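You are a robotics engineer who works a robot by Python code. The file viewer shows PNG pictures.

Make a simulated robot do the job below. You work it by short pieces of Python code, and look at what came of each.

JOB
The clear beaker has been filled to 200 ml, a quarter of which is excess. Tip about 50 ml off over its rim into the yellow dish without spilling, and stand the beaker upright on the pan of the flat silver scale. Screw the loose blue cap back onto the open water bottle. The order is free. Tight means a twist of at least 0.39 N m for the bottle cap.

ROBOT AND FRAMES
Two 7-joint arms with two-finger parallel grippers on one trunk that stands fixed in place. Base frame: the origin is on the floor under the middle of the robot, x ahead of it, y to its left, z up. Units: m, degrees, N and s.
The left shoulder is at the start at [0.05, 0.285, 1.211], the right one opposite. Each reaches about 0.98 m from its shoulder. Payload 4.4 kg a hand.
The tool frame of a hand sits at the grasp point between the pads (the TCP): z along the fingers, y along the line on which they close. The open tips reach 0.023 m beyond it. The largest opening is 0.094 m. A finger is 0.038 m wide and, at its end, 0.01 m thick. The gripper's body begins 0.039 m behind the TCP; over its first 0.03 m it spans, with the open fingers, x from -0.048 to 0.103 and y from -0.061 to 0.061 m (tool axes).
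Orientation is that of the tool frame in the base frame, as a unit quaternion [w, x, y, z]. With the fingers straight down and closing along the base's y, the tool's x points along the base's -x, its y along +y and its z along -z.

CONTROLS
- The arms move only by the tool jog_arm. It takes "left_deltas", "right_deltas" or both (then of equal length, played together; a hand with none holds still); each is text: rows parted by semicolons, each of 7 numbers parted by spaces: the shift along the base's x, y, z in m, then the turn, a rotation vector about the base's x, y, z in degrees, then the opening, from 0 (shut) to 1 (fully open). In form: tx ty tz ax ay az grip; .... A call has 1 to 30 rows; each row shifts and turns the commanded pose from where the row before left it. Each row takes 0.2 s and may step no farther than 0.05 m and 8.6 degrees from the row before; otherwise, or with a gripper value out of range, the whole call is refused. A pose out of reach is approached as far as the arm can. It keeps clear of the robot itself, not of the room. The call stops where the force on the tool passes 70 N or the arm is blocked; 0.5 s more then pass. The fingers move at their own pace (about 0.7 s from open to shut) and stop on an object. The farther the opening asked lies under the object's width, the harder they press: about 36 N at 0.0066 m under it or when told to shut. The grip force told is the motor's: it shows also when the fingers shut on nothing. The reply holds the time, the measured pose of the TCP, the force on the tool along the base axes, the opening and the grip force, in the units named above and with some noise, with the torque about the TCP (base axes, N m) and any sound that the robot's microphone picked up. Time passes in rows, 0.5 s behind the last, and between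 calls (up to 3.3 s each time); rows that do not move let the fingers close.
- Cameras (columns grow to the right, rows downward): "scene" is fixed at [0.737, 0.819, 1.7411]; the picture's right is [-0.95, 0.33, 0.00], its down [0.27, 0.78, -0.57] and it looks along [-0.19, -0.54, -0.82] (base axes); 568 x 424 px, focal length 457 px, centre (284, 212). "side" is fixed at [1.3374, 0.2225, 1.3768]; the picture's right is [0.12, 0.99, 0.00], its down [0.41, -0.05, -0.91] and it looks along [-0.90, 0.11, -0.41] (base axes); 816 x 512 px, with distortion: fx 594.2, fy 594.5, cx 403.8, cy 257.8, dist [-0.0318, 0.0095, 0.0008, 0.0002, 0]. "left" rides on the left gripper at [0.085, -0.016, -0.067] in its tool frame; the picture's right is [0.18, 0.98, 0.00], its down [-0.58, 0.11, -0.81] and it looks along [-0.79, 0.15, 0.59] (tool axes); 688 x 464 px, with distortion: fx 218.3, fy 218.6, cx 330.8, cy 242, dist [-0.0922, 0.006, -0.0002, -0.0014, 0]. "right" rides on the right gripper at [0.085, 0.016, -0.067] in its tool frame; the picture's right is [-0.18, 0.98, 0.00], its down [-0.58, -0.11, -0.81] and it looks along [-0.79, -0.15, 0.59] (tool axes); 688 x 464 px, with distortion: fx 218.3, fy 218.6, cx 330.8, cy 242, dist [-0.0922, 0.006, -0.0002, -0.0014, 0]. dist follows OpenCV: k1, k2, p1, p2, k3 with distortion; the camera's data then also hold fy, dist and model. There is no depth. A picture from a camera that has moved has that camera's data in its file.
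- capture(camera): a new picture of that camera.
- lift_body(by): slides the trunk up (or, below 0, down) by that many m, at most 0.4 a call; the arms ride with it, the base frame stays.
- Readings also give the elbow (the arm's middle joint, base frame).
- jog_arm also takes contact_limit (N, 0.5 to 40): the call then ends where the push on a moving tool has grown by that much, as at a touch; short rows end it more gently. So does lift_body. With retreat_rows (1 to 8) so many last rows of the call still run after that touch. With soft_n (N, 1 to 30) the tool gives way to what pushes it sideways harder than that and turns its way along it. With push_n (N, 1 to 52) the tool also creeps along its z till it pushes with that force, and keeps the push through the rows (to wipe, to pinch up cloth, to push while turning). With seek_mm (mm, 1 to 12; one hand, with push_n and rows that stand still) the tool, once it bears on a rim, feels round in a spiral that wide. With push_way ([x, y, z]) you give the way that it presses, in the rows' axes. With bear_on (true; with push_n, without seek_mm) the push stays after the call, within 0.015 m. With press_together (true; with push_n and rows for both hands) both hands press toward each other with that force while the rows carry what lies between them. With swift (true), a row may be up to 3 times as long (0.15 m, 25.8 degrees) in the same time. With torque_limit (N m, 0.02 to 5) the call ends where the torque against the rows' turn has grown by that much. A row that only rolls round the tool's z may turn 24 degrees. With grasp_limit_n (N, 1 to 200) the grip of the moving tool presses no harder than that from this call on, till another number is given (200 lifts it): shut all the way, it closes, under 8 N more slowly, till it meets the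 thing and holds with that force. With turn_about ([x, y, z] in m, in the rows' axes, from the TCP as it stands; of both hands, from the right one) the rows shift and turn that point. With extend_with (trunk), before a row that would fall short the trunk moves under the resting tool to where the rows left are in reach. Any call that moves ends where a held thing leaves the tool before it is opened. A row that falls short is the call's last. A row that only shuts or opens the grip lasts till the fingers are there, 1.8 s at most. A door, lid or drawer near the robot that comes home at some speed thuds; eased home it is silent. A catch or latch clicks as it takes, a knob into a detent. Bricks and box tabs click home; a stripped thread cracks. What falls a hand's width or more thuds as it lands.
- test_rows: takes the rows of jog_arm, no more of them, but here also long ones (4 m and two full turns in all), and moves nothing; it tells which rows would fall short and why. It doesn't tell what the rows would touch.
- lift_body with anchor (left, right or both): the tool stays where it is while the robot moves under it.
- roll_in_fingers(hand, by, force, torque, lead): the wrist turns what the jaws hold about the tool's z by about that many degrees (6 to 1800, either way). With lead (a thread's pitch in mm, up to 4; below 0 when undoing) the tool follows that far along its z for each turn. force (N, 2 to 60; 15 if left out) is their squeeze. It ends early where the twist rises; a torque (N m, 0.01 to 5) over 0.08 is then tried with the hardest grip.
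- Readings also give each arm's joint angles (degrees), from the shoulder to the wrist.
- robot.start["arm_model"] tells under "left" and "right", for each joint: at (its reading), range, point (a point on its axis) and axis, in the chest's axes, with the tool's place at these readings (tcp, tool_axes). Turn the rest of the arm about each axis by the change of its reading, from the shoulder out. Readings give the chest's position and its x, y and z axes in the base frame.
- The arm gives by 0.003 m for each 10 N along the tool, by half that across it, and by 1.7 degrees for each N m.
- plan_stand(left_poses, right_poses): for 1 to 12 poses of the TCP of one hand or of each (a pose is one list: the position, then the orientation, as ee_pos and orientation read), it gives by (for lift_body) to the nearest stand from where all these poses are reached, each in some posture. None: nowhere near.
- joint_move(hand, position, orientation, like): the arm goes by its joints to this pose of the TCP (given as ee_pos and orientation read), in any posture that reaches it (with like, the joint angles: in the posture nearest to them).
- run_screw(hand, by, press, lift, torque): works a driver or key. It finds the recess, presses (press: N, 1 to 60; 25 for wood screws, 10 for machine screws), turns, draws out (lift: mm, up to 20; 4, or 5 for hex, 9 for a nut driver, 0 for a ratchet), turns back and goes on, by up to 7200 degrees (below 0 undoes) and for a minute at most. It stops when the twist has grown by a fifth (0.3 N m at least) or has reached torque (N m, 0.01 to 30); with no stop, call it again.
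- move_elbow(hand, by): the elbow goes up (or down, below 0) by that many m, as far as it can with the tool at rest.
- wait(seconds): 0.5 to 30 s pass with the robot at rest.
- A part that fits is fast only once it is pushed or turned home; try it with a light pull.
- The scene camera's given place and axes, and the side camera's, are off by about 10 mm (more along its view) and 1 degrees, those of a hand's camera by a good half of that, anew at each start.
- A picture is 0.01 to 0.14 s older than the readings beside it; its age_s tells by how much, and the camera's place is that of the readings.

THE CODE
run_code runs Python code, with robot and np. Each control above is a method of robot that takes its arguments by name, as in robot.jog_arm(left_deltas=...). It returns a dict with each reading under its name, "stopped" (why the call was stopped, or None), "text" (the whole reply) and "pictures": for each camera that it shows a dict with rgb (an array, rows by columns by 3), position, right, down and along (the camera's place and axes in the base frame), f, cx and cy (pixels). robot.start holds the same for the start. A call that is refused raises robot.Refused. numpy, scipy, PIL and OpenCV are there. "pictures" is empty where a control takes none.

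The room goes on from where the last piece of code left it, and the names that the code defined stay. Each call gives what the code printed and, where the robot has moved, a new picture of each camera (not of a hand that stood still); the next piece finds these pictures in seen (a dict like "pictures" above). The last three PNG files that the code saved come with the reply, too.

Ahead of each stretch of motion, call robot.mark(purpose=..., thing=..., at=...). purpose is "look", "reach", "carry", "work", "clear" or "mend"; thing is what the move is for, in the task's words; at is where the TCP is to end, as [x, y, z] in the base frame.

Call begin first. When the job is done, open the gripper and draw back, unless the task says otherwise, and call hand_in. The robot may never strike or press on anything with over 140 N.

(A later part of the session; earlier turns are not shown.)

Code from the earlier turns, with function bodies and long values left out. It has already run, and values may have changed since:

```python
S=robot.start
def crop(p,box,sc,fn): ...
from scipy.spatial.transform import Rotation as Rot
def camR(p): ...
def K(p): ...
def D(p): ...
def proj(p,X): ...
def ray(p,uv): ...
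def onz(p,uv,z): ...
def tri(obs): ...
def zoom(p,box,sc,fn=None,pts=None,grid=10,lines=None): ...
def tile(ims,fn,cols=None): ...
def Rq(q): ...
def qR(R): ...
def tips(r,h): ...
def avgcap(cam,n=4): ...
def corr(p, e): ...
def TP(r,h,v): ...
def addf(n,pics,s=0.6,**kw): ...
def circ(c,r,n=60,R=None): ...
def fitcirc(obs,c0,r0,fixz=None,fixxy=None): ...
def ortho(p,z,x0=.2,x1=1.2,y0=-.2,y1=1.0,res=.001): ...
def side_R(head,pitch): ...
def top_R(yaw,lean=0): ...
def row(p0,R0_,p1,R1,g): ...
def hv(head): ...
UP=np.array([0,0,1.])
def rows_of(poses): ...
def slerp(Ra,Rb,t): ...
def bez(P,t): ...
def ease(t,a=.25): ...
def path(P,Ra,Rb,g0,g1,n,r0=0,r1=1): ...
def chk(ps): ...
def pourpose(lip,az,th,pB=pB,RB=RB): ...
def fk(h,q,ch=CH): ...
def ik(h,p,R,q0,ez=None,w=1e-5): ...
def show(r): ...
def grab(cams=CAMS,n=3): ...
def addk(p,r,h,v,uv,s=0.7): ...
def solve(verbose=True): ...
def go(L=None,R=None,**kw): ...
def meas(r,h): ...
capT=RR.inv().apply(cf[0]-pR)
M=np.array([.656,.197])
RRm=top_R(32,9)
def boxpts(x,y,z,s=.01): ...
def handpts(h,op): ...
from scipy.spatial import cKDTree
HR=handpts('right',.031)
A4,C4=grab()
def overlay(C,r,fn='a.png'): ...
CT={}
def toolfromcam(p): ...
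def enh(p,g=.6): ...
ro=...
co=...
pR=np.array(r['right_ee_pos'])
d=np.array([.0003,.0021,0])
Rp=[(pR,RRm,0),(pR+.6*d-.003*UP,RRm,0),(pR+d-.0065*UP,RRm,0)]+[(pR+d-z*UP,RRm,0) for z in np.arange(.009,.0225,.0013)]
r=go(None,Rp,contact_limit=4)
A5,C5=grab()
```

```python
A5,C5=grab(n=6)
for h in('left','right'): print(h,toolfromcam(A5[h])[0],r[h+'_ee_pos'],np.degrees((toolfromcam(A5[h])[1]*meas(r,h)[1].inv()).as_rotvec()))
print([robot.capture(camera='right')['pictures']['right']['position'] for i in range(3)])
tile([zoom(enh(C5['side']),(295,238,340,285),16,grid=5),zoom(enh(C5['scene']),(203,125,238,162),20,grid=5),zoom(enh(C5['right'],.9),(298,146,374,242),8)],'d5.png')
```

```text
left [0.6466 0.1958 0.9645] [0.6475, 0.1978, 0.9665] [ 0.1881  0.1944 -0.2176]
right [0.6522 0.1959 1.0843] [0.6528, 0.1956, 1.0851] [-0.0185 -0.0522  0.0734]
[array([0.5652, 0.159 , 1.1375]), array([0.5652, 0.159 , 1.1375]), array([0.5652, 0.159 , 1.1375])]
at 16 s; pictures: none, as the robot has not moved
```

View /workdir/runs/start0/d5.png

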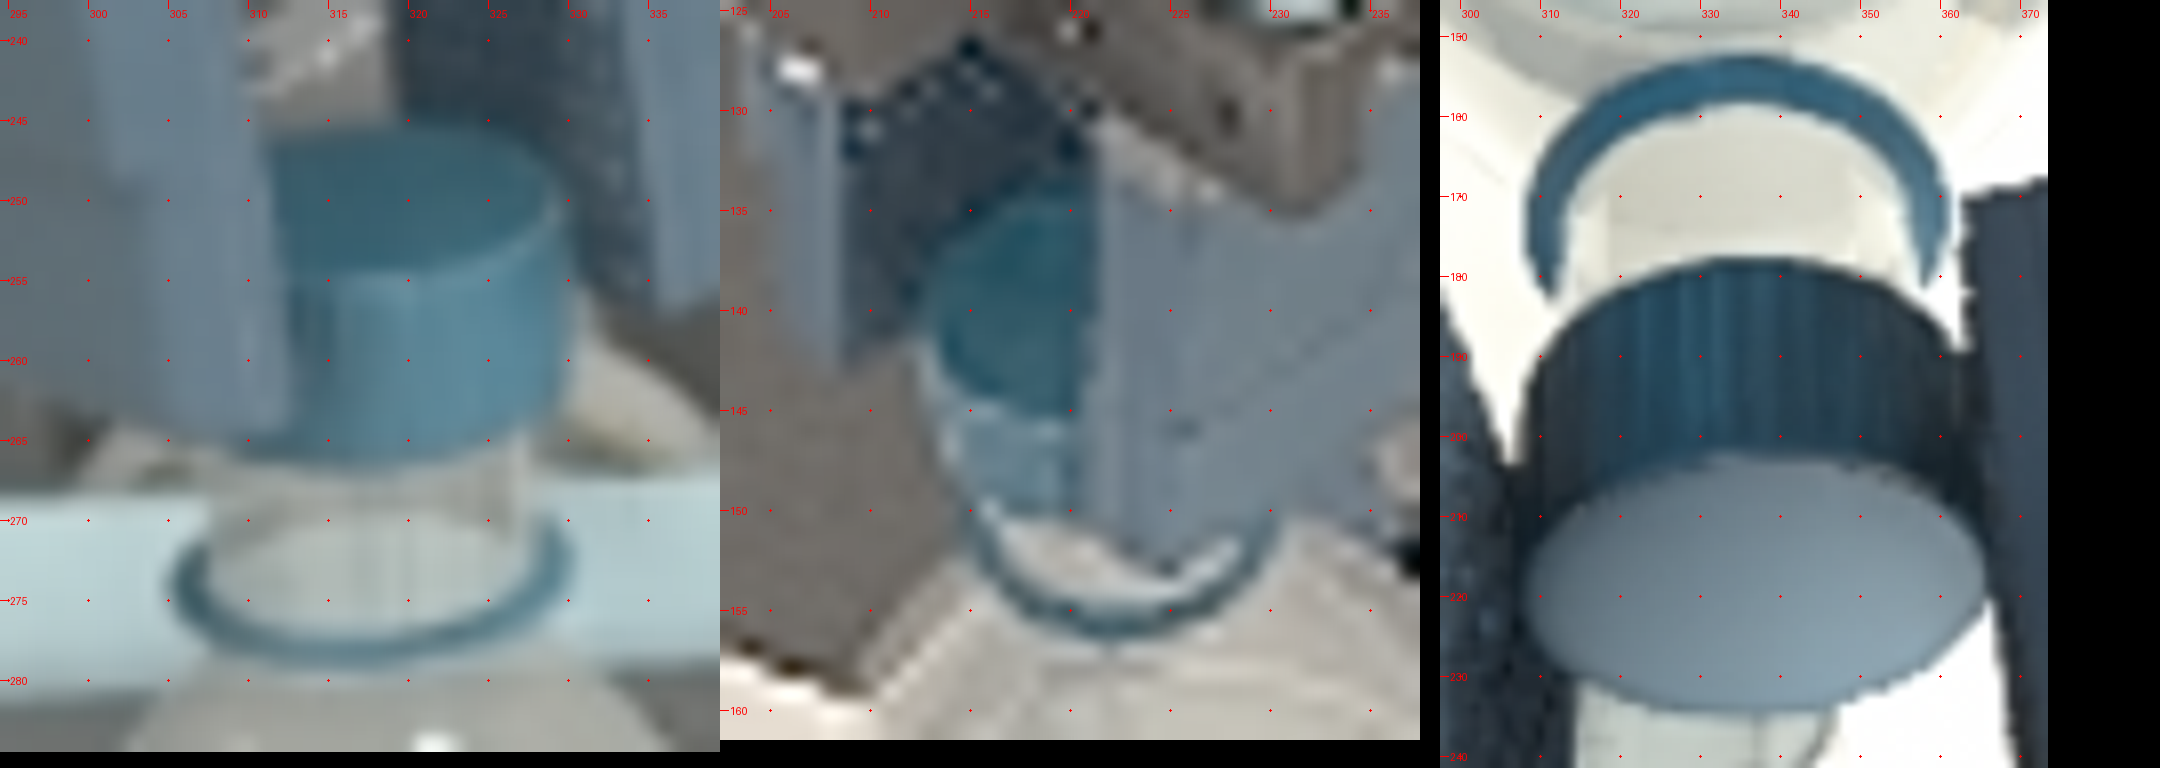

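```python
ro=[(C5['side'],[(304.9,274.2),(330.2,272.5),(317,279.3),(309,278.2),(326,277)]),(C5['scene'],[(214.6,151),(230.5,149.5),(222.3,156.5)]),(C5['right'],[(335.5,152.2),(308,173.5),(361.4,171),(315,159),(354,158.3)])]
cb=[(C5['side'],[(330.2,261),(317,267.1),(325,265.6),(310,266.4)]),(C5['scene'],[(213.3,144.5),(215.5,148.7),(219.5,150.4)]),(C5['right'],[(336,177.4),(320,181.3),(310,189.8),(355,182.6),(361,188.5)])]
ct=[(C5['side'],[(329.4,249.3),(318,255.2),(319,245.2),(326,253.2)]),(C5['scene'],[(212.6,140),(219,145.3),(219,133.7)]),(C5['right'],[(306.5,219),(366,217),(333,234.6),(337,201.7),(320,232.8),(355,229.5)])]
for idx in([0,1,2],[0,1],[0,2],[1,2]):
    a=fitcirc([ro[i] for i in idx],[*M,1.04],.0157)
    for cc,z in((cb,1.058),(ct,1.073)):
        b=fitcirc([cc[i] for i in idx],[*M,z],.0155);print(idx,a[0],b[0],round(b[1],4),(a[0]-b[0])*1000,abs(a[2]).max(),abs(b[2]).max())
```

```text
[0, 1, 2] [0.6559 0.1974 1.041 ] [0.6569 0.1978 1.0578] 0.0154 [ -1.0027  -0.3857 -16.8617] 0.7 1.3
[0, 1, 2] [0.6559 0.1974 1.041 ] [0.6563 0.1975 1.0731] 0.0155 [ -0.3378  -0.0932 -32.1425] 0.7 0.7
[0, 1] [0.6564 0.1972 1.0412] [0.6556 0.1968 1.0578] 0.0167 [  0.7897   0.3886 -16.5892] 0.5 1.0
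[0, 1] [0.6564 0.1972 1.0412] [0.6567 0.1974 1.0734] 0.0158 [ -0.2459  -0.2904 -32.1684] 0.5 0.6
[0, 2] [0.6556 0.1974 1.0408] [0.6569 0.1983 1.0577] 0.0154 [ -1.3574  -0.8128 -16.8704] 0.7 0.2
[0, 2] [0.6556 0.1974 1.0408] [0.6562 0.1978 1.0731] 0.0154 [ -0.5956  -0.3731 -32.2852] 0.7 0.8
[1, 2] [0.656  0.1976 1.041 ] [0.6563 0.1977 1.0595] 0.0161 [ -0.331   -0.0823 -18.5018] 0.6 0.7
[1, 2] [0.656  0.1976 1.041 ] [0.6564 0.1973 1.0731] 0.0153 [ -0.4745   0.308  -32.0958] 0.6 0.7
at 16 s; pictures: none, as the robot has not moved
```

```python
pR=np.array(r['right_ee_pos']);d=np.array([-.0008,-.0005,0])
Rp=[(pR,RRm,0),(pR+d,RRm,0)]+[(pR+d-z*UP,RRm,0) for z in np.arange(.001,.0135,.001)]
robot.mark(purpose='work',thing='blue cap',at=(pR+d-.008*UP).tolist())
r=go(None,Rp,contact_limit=8);r6=r
A6,C6=grab();overlay(C6,r,'d6.png')
```

```text
t: 19.9
left_ee_pos: [0.6472, 0.1976, 0.9664]
left_orientation: [-0.002, 0.754, 0.002, 0.657]
left_contact_force: [-0.5, -0.5, -1.5]
left_wrist_torque: [-0.01, -0.07, 0.01]
left_opening: 0.0656
left_finger_force: 21.3
left_joint angles: [79.9, 41.1, -110.8, 111.0, -16.4, -73.3, -68.9]
left_elbow: [0.3703, 0.5461, 1.1437]
right_ee_pos: [0.6523, 0.1954, 1.0753]
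right_orientation: [0.075, -0.276, 0.958, 0.022]
right_contact_force: [0.2, 1.1, 0.3]
right_wrist_torque: [0.02, 0.02, -0.03]
right_opening: 0.0309
right_finger_force: 20.9
right_joint angles: [93.3, -11.8, -91.4, 55.2, -91.2, 82.8, -144.7]
right_elbow: [0.4567, -0.1775, 1.2335]
right joints allow a turn about the tool's z of: [320.0, -20.0]
trunk travel left (down, up): [-0.291, 0.273]
chest position: [0.0008, 0.0007, 1.2111]
chest axes: [[1.0, 0.0, -0.0001], [0.0, 1.0, 0.0], [0.0001, 0.0, 1.0]]
stopped in row 14 (right hand): the force on the tool changed by as much as was asked; the commanded pose now lies on the row's line, as far along as the tool got
neck [0.6567 0.1976 1.0566] captop [0.6556 0.1975 1.064 ]
at 20 s; pictures: scene, right, side
```

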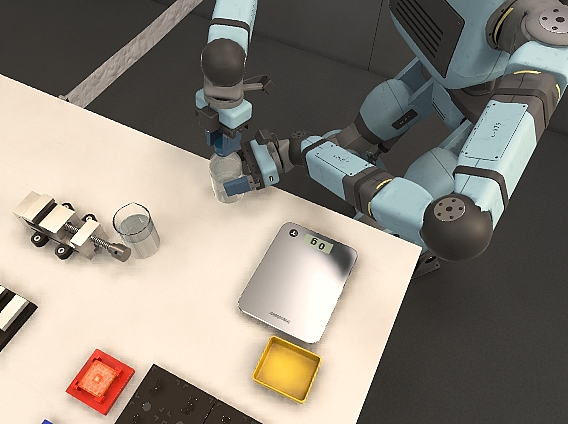

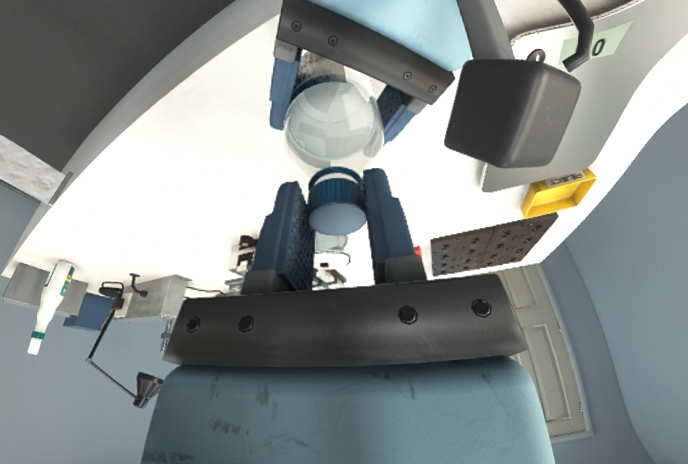

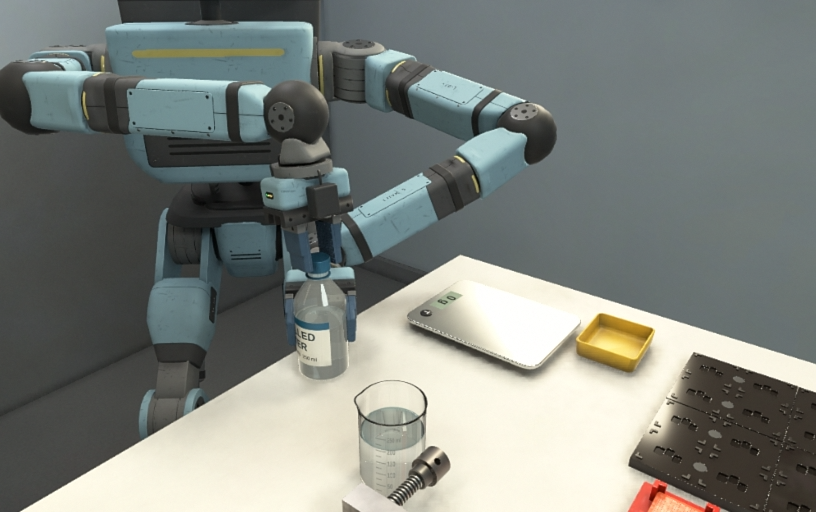

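View /workdir/runs/start0/d6.png

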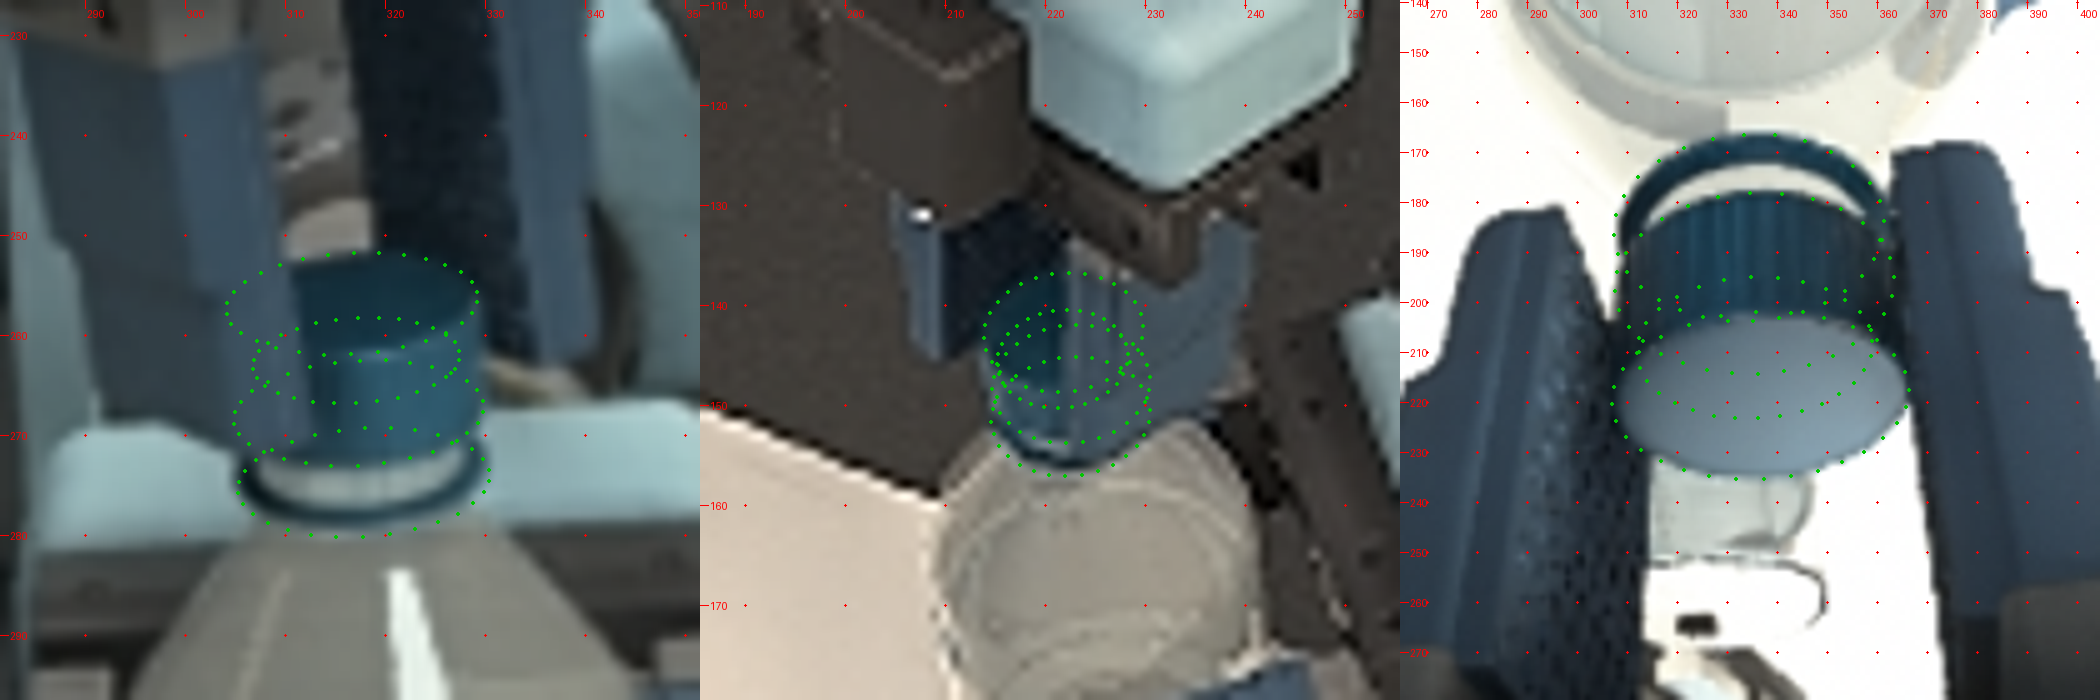

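```python
pR=np.array(r['right_ee_pos']);ax=pR+RRm.apply(capT)
Rp=[];N=22
for i in range(N+1):
    a=-160*ease(i/N,.1);Q=Rot.from_euler('z',a,degrees=True)
    Rp.append((ax+Q.apply(pR-ax)+UP*.003*a/360,Q*RRm,0))
pL,RL=meas(r,'left');T_=cKDTree(pL+RL.apply(handpts('left',.066)))
cl=[float(round(T_.query(p+R.apply(HR))[0].min(),3)) for p,R,g in Rp];t=robot.test_rows(right_deltas=rows_of(Rp))['text'];print(cl,chk(Rp),t)
if min(cl)>.005 and t.startswith('every'):
    robot.mark(purpose='work',thing='blue cap',at=Rp[-1][0].tolist())
    r=go(None,Rp,push_n=5,push_way=[0,0,-1],torque_limit=.3);r7=r
    A7,C7=grab();overlay(C7,r,'d7.png')
```

```text
[0.009, 0.01, 0.01, 0.013, 0.016, 0.02, 0.021, 0.019, 0.016, 0.013, 0.01, 0.007, 0.008, 0.009, 0.01, 0.013, 0.016, 0.017, 0.016, 0.014, 0.014, 0.014, 0.014] (np.float64(0.000560226556807272), np.float64(8.080808080808122)) right hand would fall short: row 20 (row 20: joint 2 at its end (1 is at the shoulder); short by 0.002 m and 8.0 degrees; no clear posture reaches the last pose from here; it does with the tool turned by [12.0, -9.0, 0.0] degrees about the base axes; with extend_with the robot looks for a place from which the rows are in reach)
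at 20 s; pictures: scene, side
```

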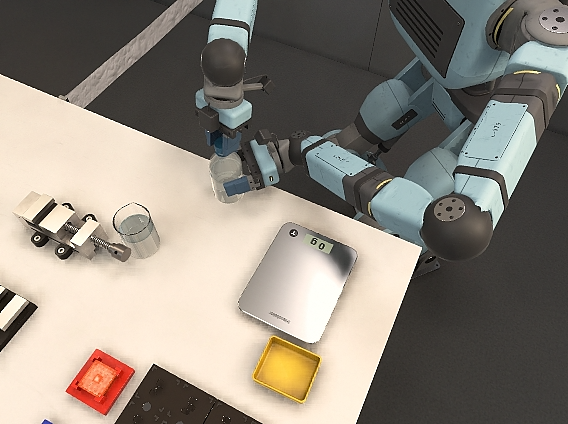

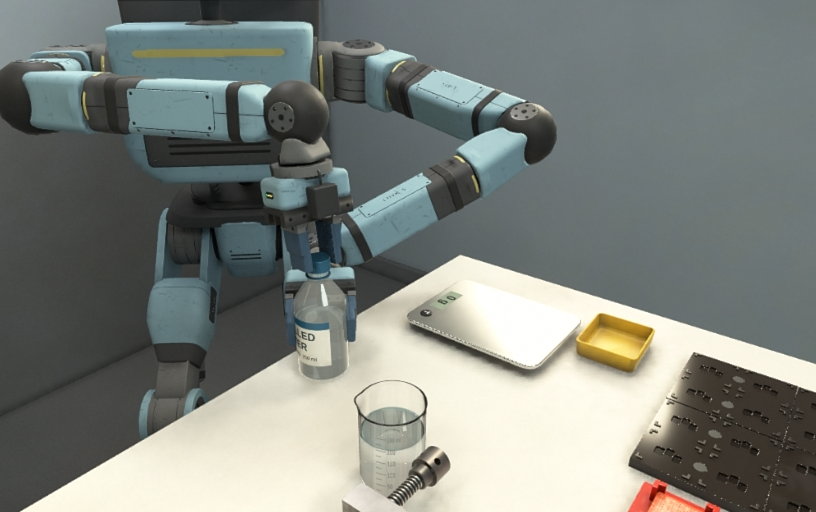

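```python
Rp=[];N=16
for i in range(N+1):
    a=-120*ease(i/N,.1);Q=Rot.from_euler('z',a,degrees=True)
    Rp.append((ax+Q.apply(pR-ax)+UP*.003*a/360,Q*RRm,0))
t=robot.test_rows(right_deltas=rows_of(Rp))['text'];print(chk(Rp),t)
if t.startswith('every'):
    robot.mark(purpose='work',thing='blue cap',at=Rp[-1][0].tolist())
    r=go(None,Rp,push_n=5,push_way=[0,0,-1],torque_limit=.3);r7=r
    A7,C7=grab();overlay(C7,r,'d7.png')
```

```text
(np.float64(0.0005777036719682727), np.float64(8.33333333333335)) every row is in reach
t: 23.4
left_ee_pos: [0.6462, 0.197, 0.9669]
left_orientation: [-0.001, 0.754, 0.0, 0.657]
left_contact_force: [-0.7, -3.6, -2.9]
left_wrist_torque: [0.09, -0.06, -0.04]
left_opening: 0.0656
left_finger_force: 21.2
left_joint angles: [79.9, 41.0, -110.9, 111.0, -16.4, -73.3, -69.1]
left_elbow: [0.3753, 0.5469, 1.1463]
right_ee_pos: [0.6552, 0.2013, 1.0746]
right_orientation: [0.057, 0.69, 0.719, -0.051]
right_contact_force: [0.8, 4.3, 5.7]
right_wrist_torque: [0.09, -0.05, -0.02]
right_opening: 0.0309
right_finger_force: 21.1
right_joint angles: [93.8, -22.5, -94.1, 36.5, -88.4, 96.7, -33.8]
right_elbow: [0.4313, -0.1086, 1.2342]
right joints allow a turn about the tool's z of: [200.0, -130.0]
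trunk travel left (down, up): [-0.291, 0.273]
chest position: [0.0004, 0.0008, 1.2112]
chest axes: [[1.0, 0.0, 0.0003], [0.0, 1.0, -0.0002], [-0.0003, 0.0002, 1.0]]
neck [0.6557 0.1969 1.0571] captop [0.6554 0.1974 1.0633]
at 23 s; pictures: scene, right, side
```

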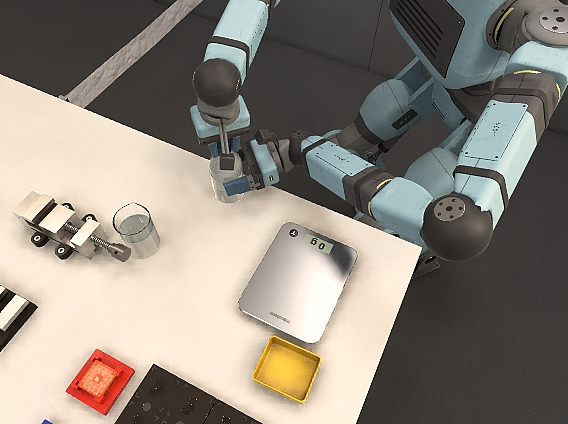

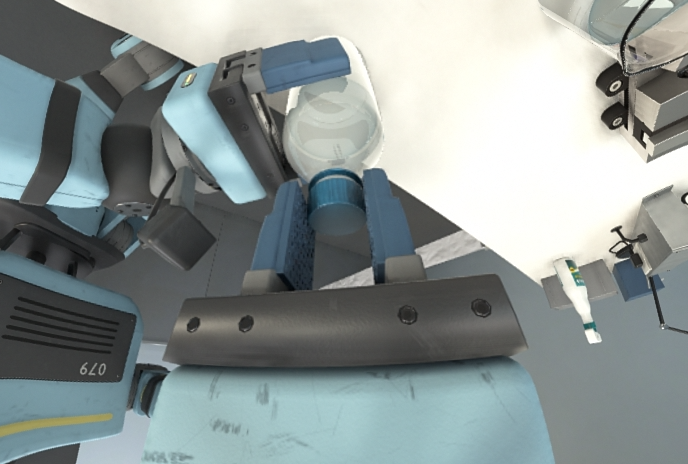

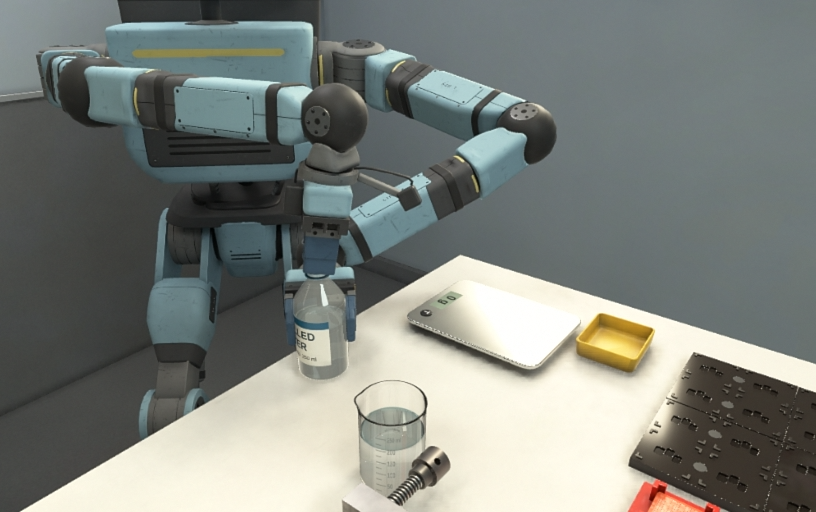

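View /workdir/runs/start0/d7.png

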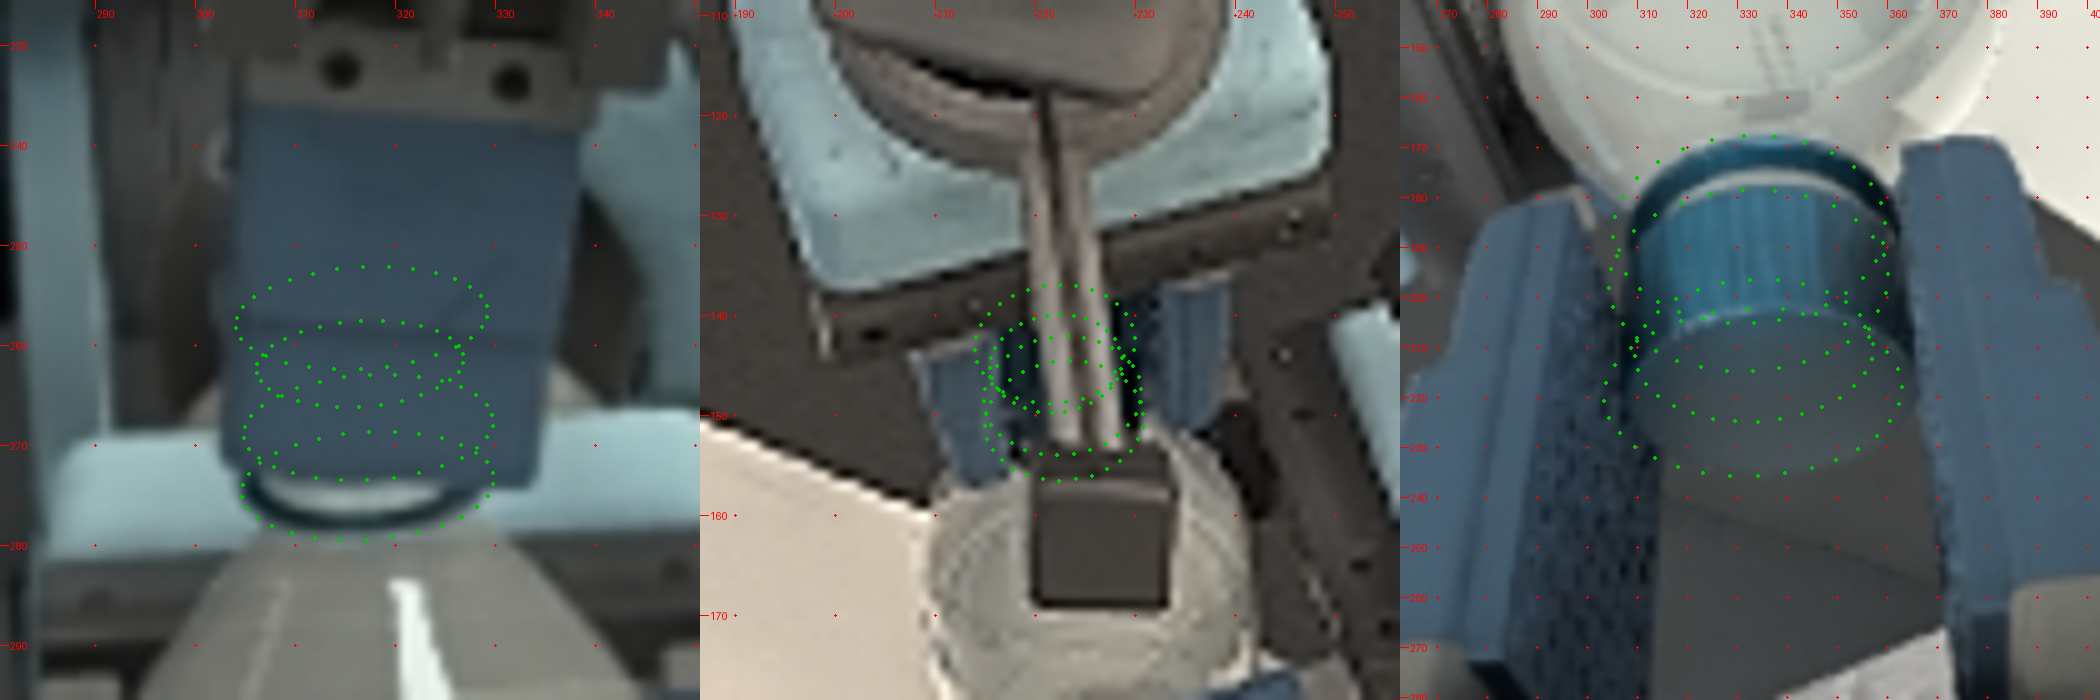

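```python
p0=np.r_[Rp[-1][0][:2],r['right_ee_pos'][2]];Ra=Rp[-1][1]
p1=np.array([.6557,.1976,1.0738]);Rb=top_R(-68)
g=.43
Rq_=[(p0,Ra,0),(p0,Ra,g)]+[(p0+(p1-p0)*i/3,slerp(Ra,Rb,i/3),g) for i in(1,2,3)]+[(p1,top_R(y),g) for y in(-52,-30,-7,15,31,38)]+[(p1,top_R(38),g),(p1,top_R(38),0),(p1,top_R(38),0),(p1,top_R(38),0)]
t=robot.test_rows(right_deltas=rows_of(Rq_))['text'];print(chk(Rq_),t,[float(round(T_.query(p+R.apply(handpts('right',.04)))[0].min(),3)) for p,R,g in Rq_])
if t.startswith('every'):
    robot.mark(purpose='work',thing='blue cap',at=p1.tolist())
    r=go(None,Rq_,grasp_limit_n=30);r8=r
    A8,C8=grab(['right','side'])
    tile([zoom(C8['right'],(270,140,410,260),6),zoom(enh(C8['side']),(285,230,355,295),11)],'d8.png')
```

```text
(np.float64(0.0013076227019370144), np.float64(23.0)) every row is in reach [0.012, 0.012, 0.01, 0.009, 0.008, 0.009, 0.021, 0.029, 0.019, 0.012, 0.01, 0.01, 0.01, 0.01, 0.01]
t: 27.6
left_ee_pos: [0.6471, 0.1973, 0.9663]
left_orientation: [-0.002, 0.755, 0.003, 0.656]
left_contact_force: [-0.1, -1.3, -0.7]
left_mean force: [-0.01, -0.03, -0.79]
left_wrist_torque: [-0.05, 0.06, -0.02]
left_opening: 0.0656
left_finger_force: 20.8
left_joint angles: [79.9, 41.1, -110.8, 111.0, -16.2, -73.2, -69.0]
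left_elbow: [0.3717, 0.5464, 1.1458]
right_ee_pos: [0.6559, 0.1974, 1.0712]
right_orientation: [-0.002, -0.328, 0.945, 0.0]
right_contact_force: [0.0, 0.2, -0.2]
right_mean force: [0.05, -0.24, 0.1]
right_wrist_torque: [0.04, 0.06, 0.01]
right_opening: 0.0307
right_finger_force: 27.3
right_joint angles: [92.2, -16.9, -90.2, 44.3, -87.8, 91.1, -157.1]
right_elbow: [0.4473, -0.1452, 1.2262]
right joints allow a turn about the tool's z of: [330.0, -10.0]
trunk travel left (down, up): [-0.291, 0.273]
chest position: [0.0008, 0.0007, 1.2111]
chest axes: [[1.0, 0.0, -0.0001], [0.0, 1.0, 0.0], [0.0001, 0.0, 1.0]]
at 28 s; pictures: scene, right, side, d8.png
```

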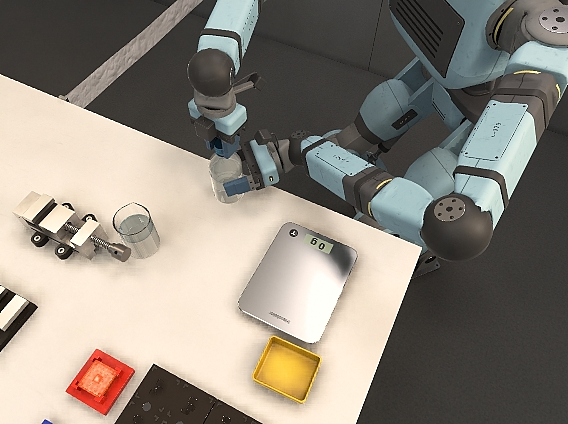

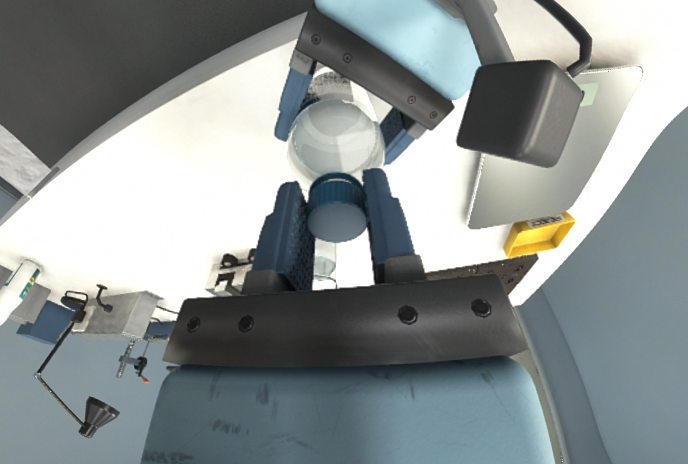

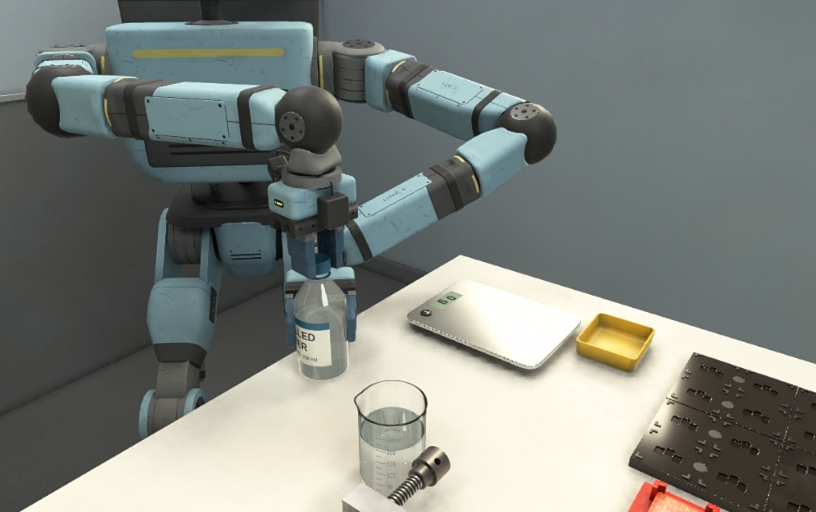

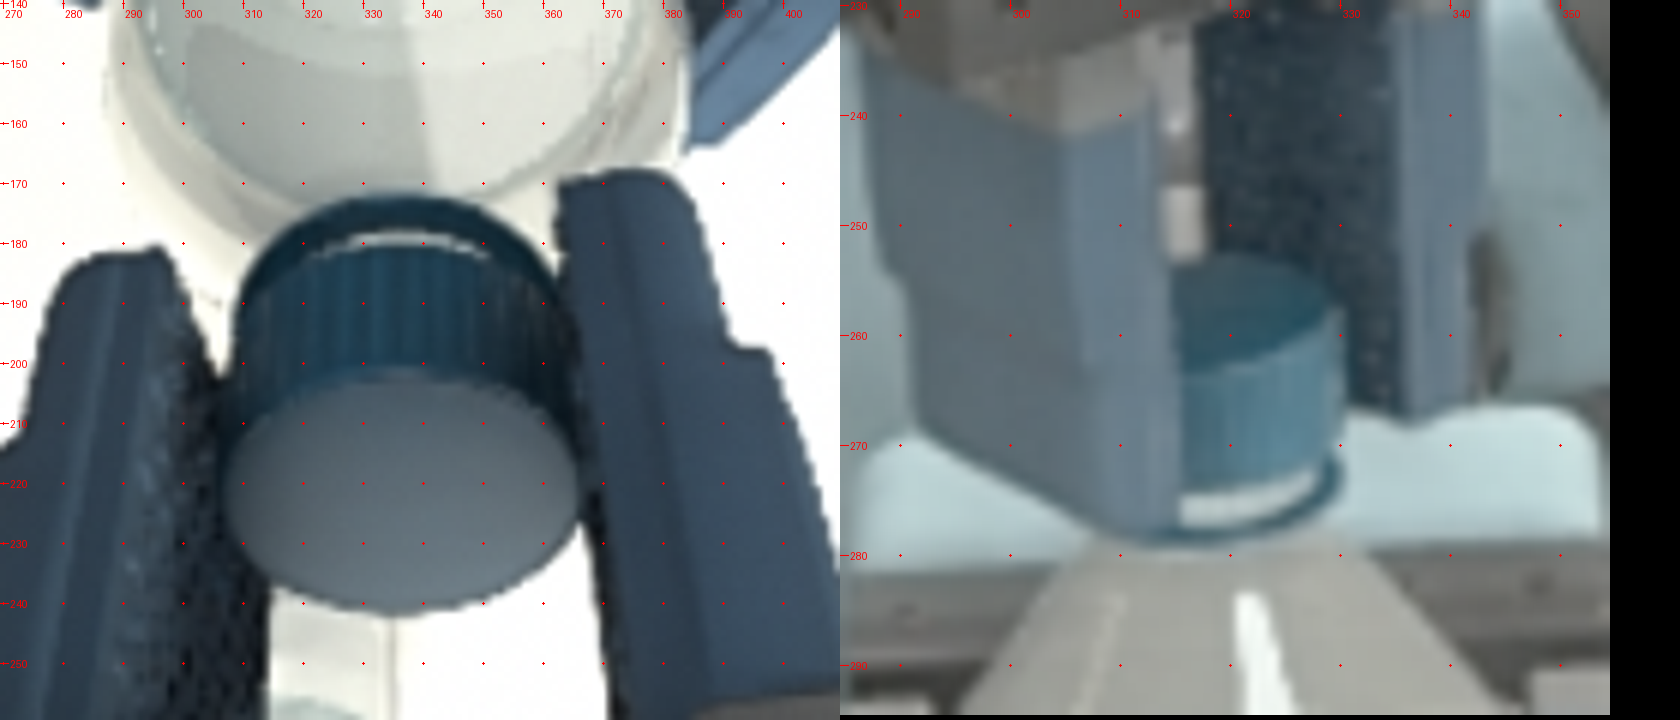

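View /workdir/runs/start0/d8.png

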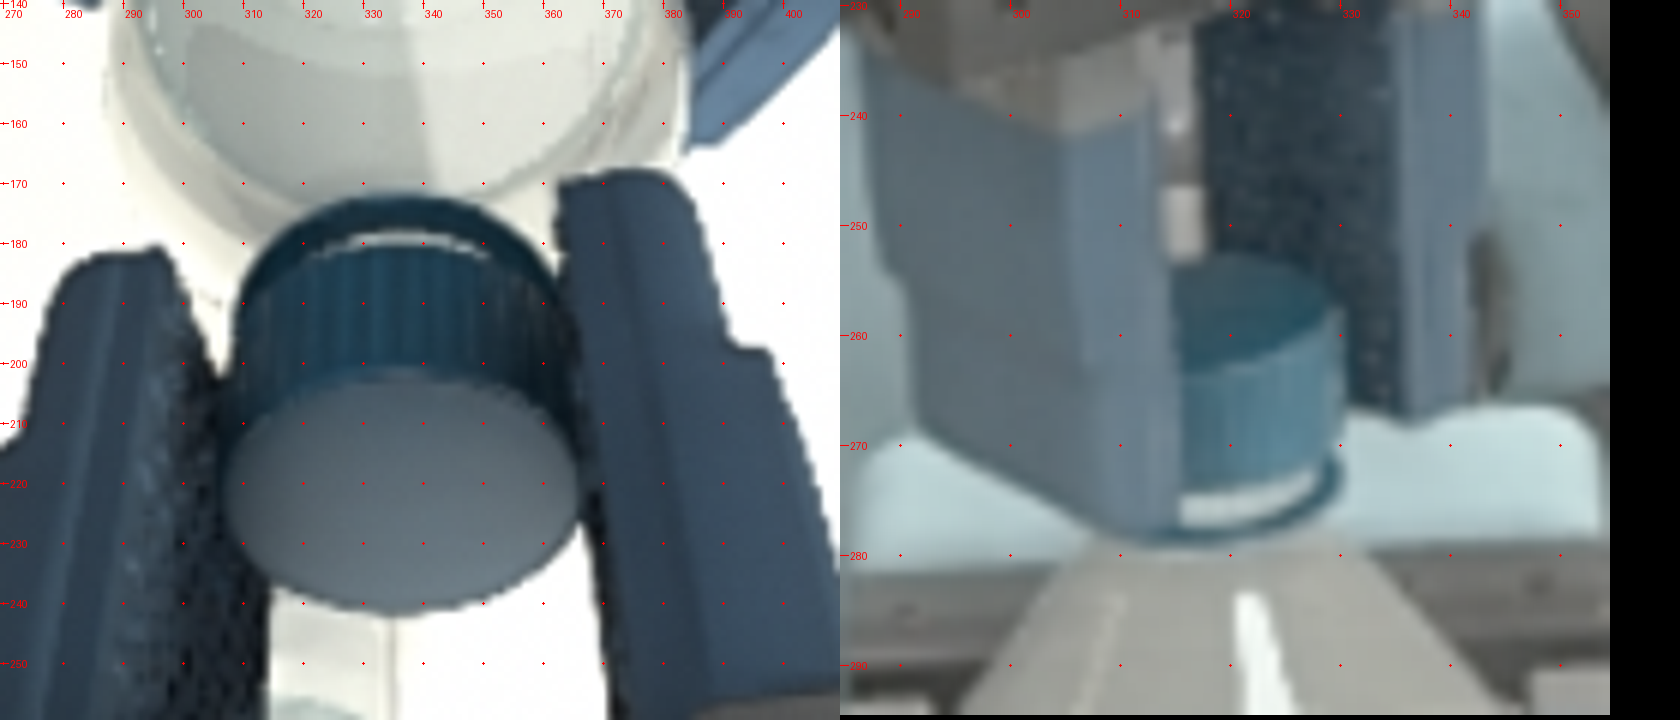

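```python
def turn(step,n,**kw):
    rows='; '.join('0 0 %.5f 0 0 %.3f 0'%(-.003*step/360,-step) for i in range(n))
    r=show(robot.jog_arm(right_deltas=rows,**kw))
    x=Rq(r['right_orientation']).apply([-1,0,0]);print('yaw',np.degrees(np.arctan2(x[1],x[0])));return r
robot.mark(purpose='work',thing='blue cap',at=[.6559,.1974,1.0685])
r=turn(10.5,30,push_n=4,torque_limit=.22);r9=r
A9,C9=grab(['right','side','left'])
tile([zoom(C9['right'],(270,140,410,260),5),zoom(enh(C9['side']),(285,230,355,295),9),zoom(C9['left'],(300,0,500,160),3.5,grid=20)],'d9.png')
```

```text
t: 30.9
left_ee_pos: [0.6469, 0.197, 0.9664]
left_orientation: [-0.004, 0.755, 0.001, 0.656]
left_contact_force: [-0.5, 0.4, -0.6]
left_wrist_torque: [0.15, 0.07, 0.4]
left_opening: 0.0653
left_finger_force: 19.5
left_joint angles: [79.9, 41.0, -110.8, 111.0, -16.1, -73.6, -69.3]
left_elbow: [0.3711, 0.5474, 1.1465]
right_ee_pos: [0.6554, 0.1967, 1.0691]
right_orientation: [0.0, 0.736, 0.677, 0.004]
right_contact_force: [-0.6, 0.9, 0.5]
right_wrist_torque: [0.0, 0.03, -0.43]
right_opening: 0.0307
right_finger_force: 27.5
right_joint angles: [92.8, -16.8, -91.7, 44.6, -86.4, 89.7, -23.9]
right_elbow: [0.4452, -0.1461, 1.2319]
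right joints allow a turn about the tool's z of: [200.0, -140.0]
trunk travel left (down, up): [-0.291, 0.273]
chest position: [0.0007, 0.0007, 1.2111]
chest axes: [[1.0, 0.0, 0.0], [0.0, 1.0, 0.0], [0.0, 0.0, 1.0]]
stopped in row 14 (right hand): the torque grew by the amount asked; the commanded pose is now the measured one
yaw -94.78109419234609
at 31 s; pictures: scene, right, side
```

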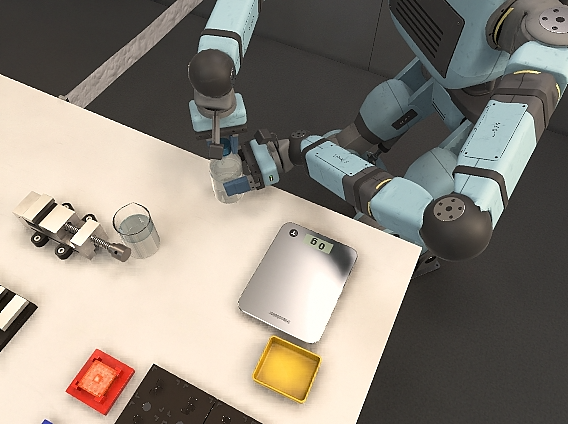

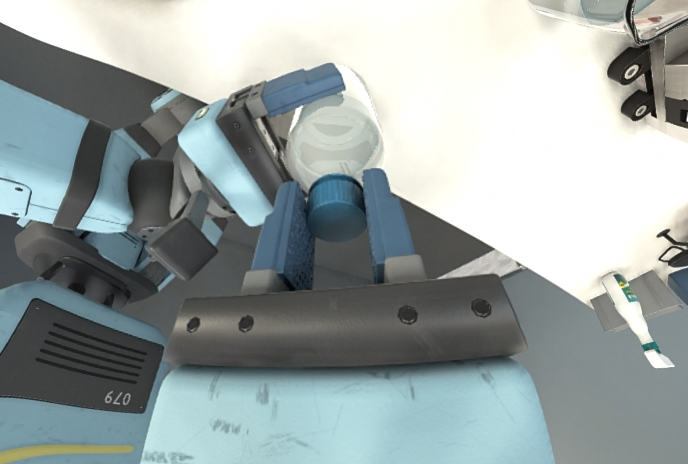

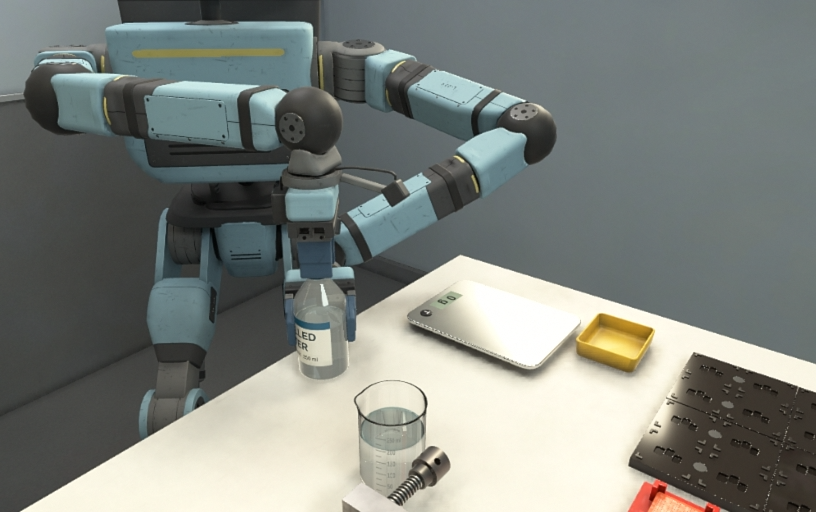

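View /workdir/runs/start0/d9.png

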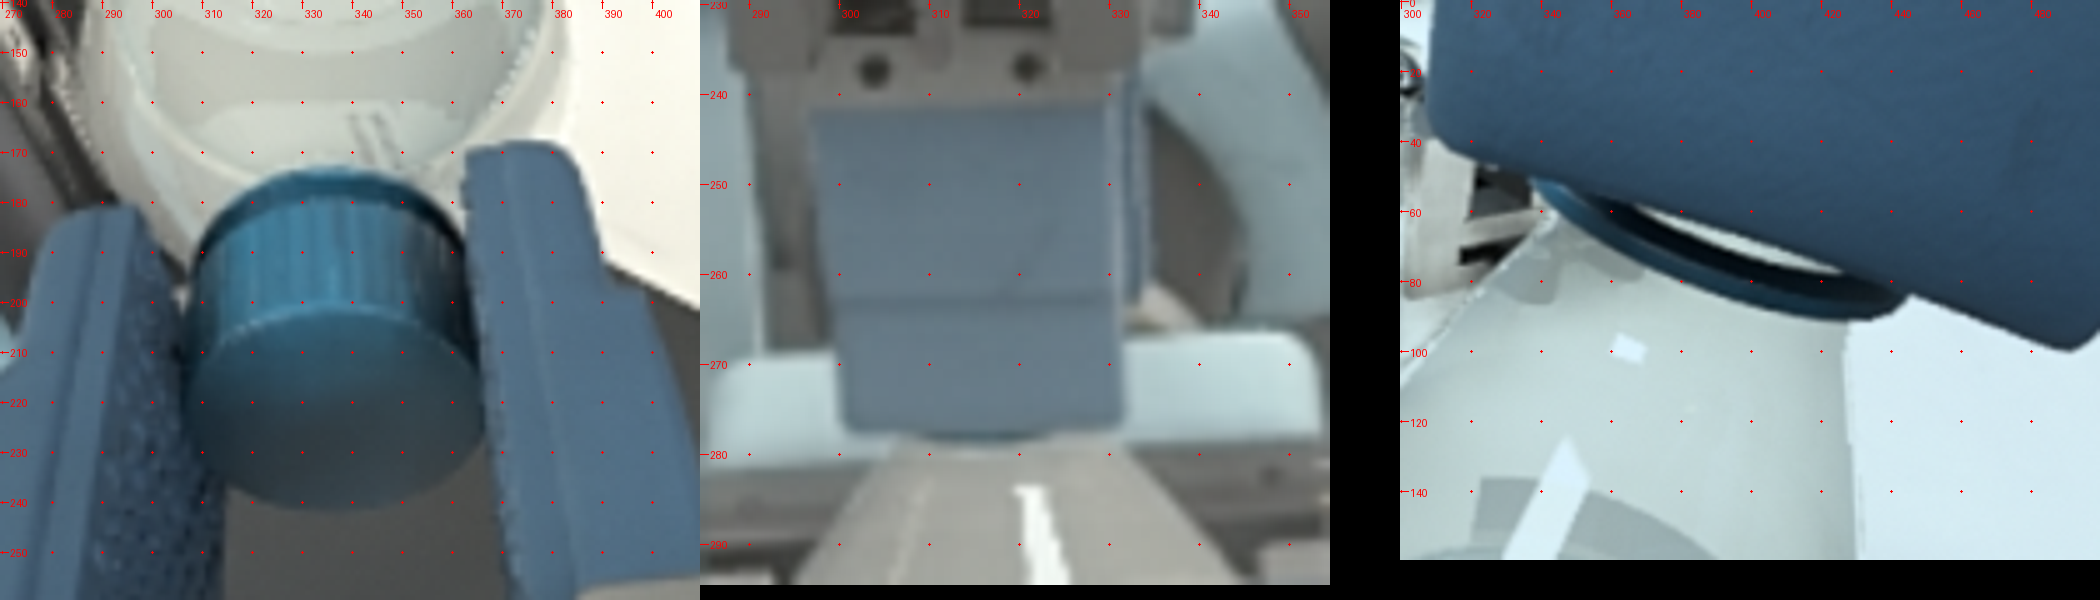

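```python
robot.mark(purpose='work',thing='blue cap',at=r['right_ee_pos'] if isinstance(r['right_ee_pos'],list) else list(r['right_ee_pos']))
r=turn(1.0,4)
```

```text
t: 32.0
left_ee_pos: [0.6463, 0.1962, 0.9658]
left_orientation: [0.005, 0.754, -0.008, 0.657]
left_contact_force: [0.1, 0.2, 0.6]
left_wrist_torque: [0.05, 0.05, -0.41]
left_opening: 0.0653
left_finger_force: 19.6
left_joint angles: [80.0, 41.4, -111.0, 111.1, -17.0, -72.0, -68.9]
left_elbow: [0.3729, 0.5509, 1.146]
right_ee_pos: [0.6551, 0.1969, 1.0705]
right_orientation: [0.0, 0.751, 0.66, 0.005]
right_contact_force: [-0.4, 0.3, 0.1]
right_wrist_torque: [-0.01, 0.0, 0.46]
right_opening: 0.0307
right_finger_force: 27.5
right_joint angles: [92.8, -16.5, -91.8, 45.2, -86.5, 89.6, -21.0]
right_elbow: [0.447, -0.1458, 1.2306]
right joints allow a turn about the tool's z of: [190.0, -150.0]
trunk travel left (down, up): [-0.291, 0.273]
chest position: [0.0007, 0.0007, 1.2111]
chest axes: [[1.0, 0.0, 0.0], [0.0, 1.0, 0.0], [0.0, 0.0, 1.0]]
yaw -97.37874195400369
at 32 s; pictures: scene, side
```

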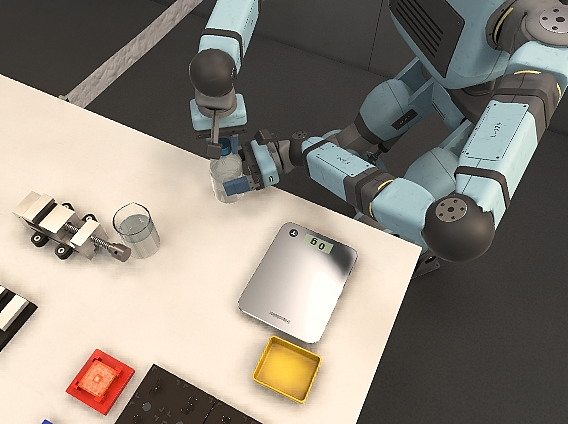

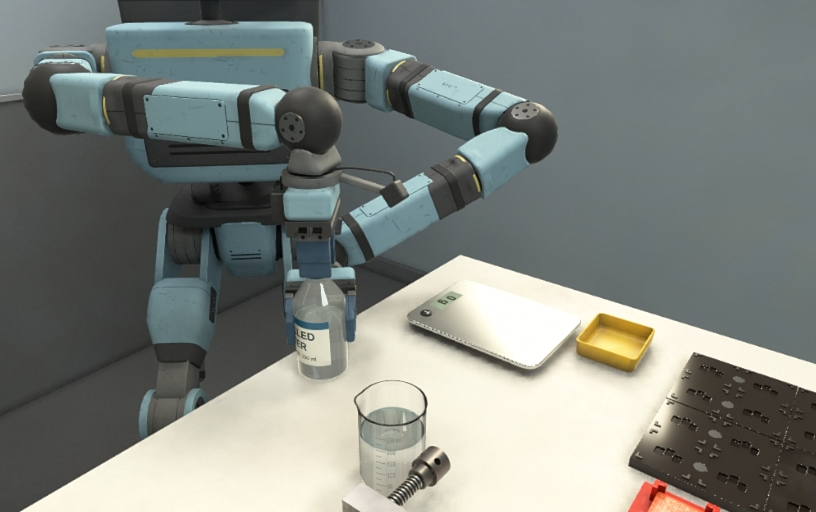

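```python
r=turn(.5,2)
A10,C10=grab(['side'])
tile([zoom(C['side'],(280,270,365,390),6) for C in(C4,C8,C9,C10)],'d10.png')
```

```text
t: 32.6
left_ee_pos: [0.6463, 0.1962, 0.9658]
left_orientation: [0.006, 0.754, -0.008, 0.657]
left_contact_force: [0.2, 0.3, -0.2]
left_wrist_torque: [0.07, -0.02, -0.43]
left_opening: 0.0653
left_finger_force: 20.3
left_joint angles: [80.0, 41.4, -111.1, 111.1, -17.0, -72.0, -68.9]
left_elbow: [0.3729, 0.5509, 1.146]
right_ee_pos: [0.6552, 0.1969, 1.0705]
right_orientation: [0.0, 0.755, 0.655, 0.005]
right_contact_force: [0.0, 0.5, 0.4]
right_wrist_torque: [-0.03, 0.01, 0.47]
right_opening: 0.0307
right_finger_force: 27.3
right_joint angles: [92.8, -16.6, -91.8, 45.1, -86.4, 89.6, -20.3]
right_elbow: [0.447, -0.1458, 1.2306]
right joints allow a turn about the tool's z of: [190.0, -150.0]
trunk travel left (down, up): [-0.291, 0.273]
chest position: [0.0007, 0.0008, 1.2111]
chest axes: [[1.0, 0.0, 0.0], [0.0, 1.0, -0.0001], [0.0, 0.0001, 1.0]]
yaw -98.11205631221976
at 33 s; pictures: scene, side
```

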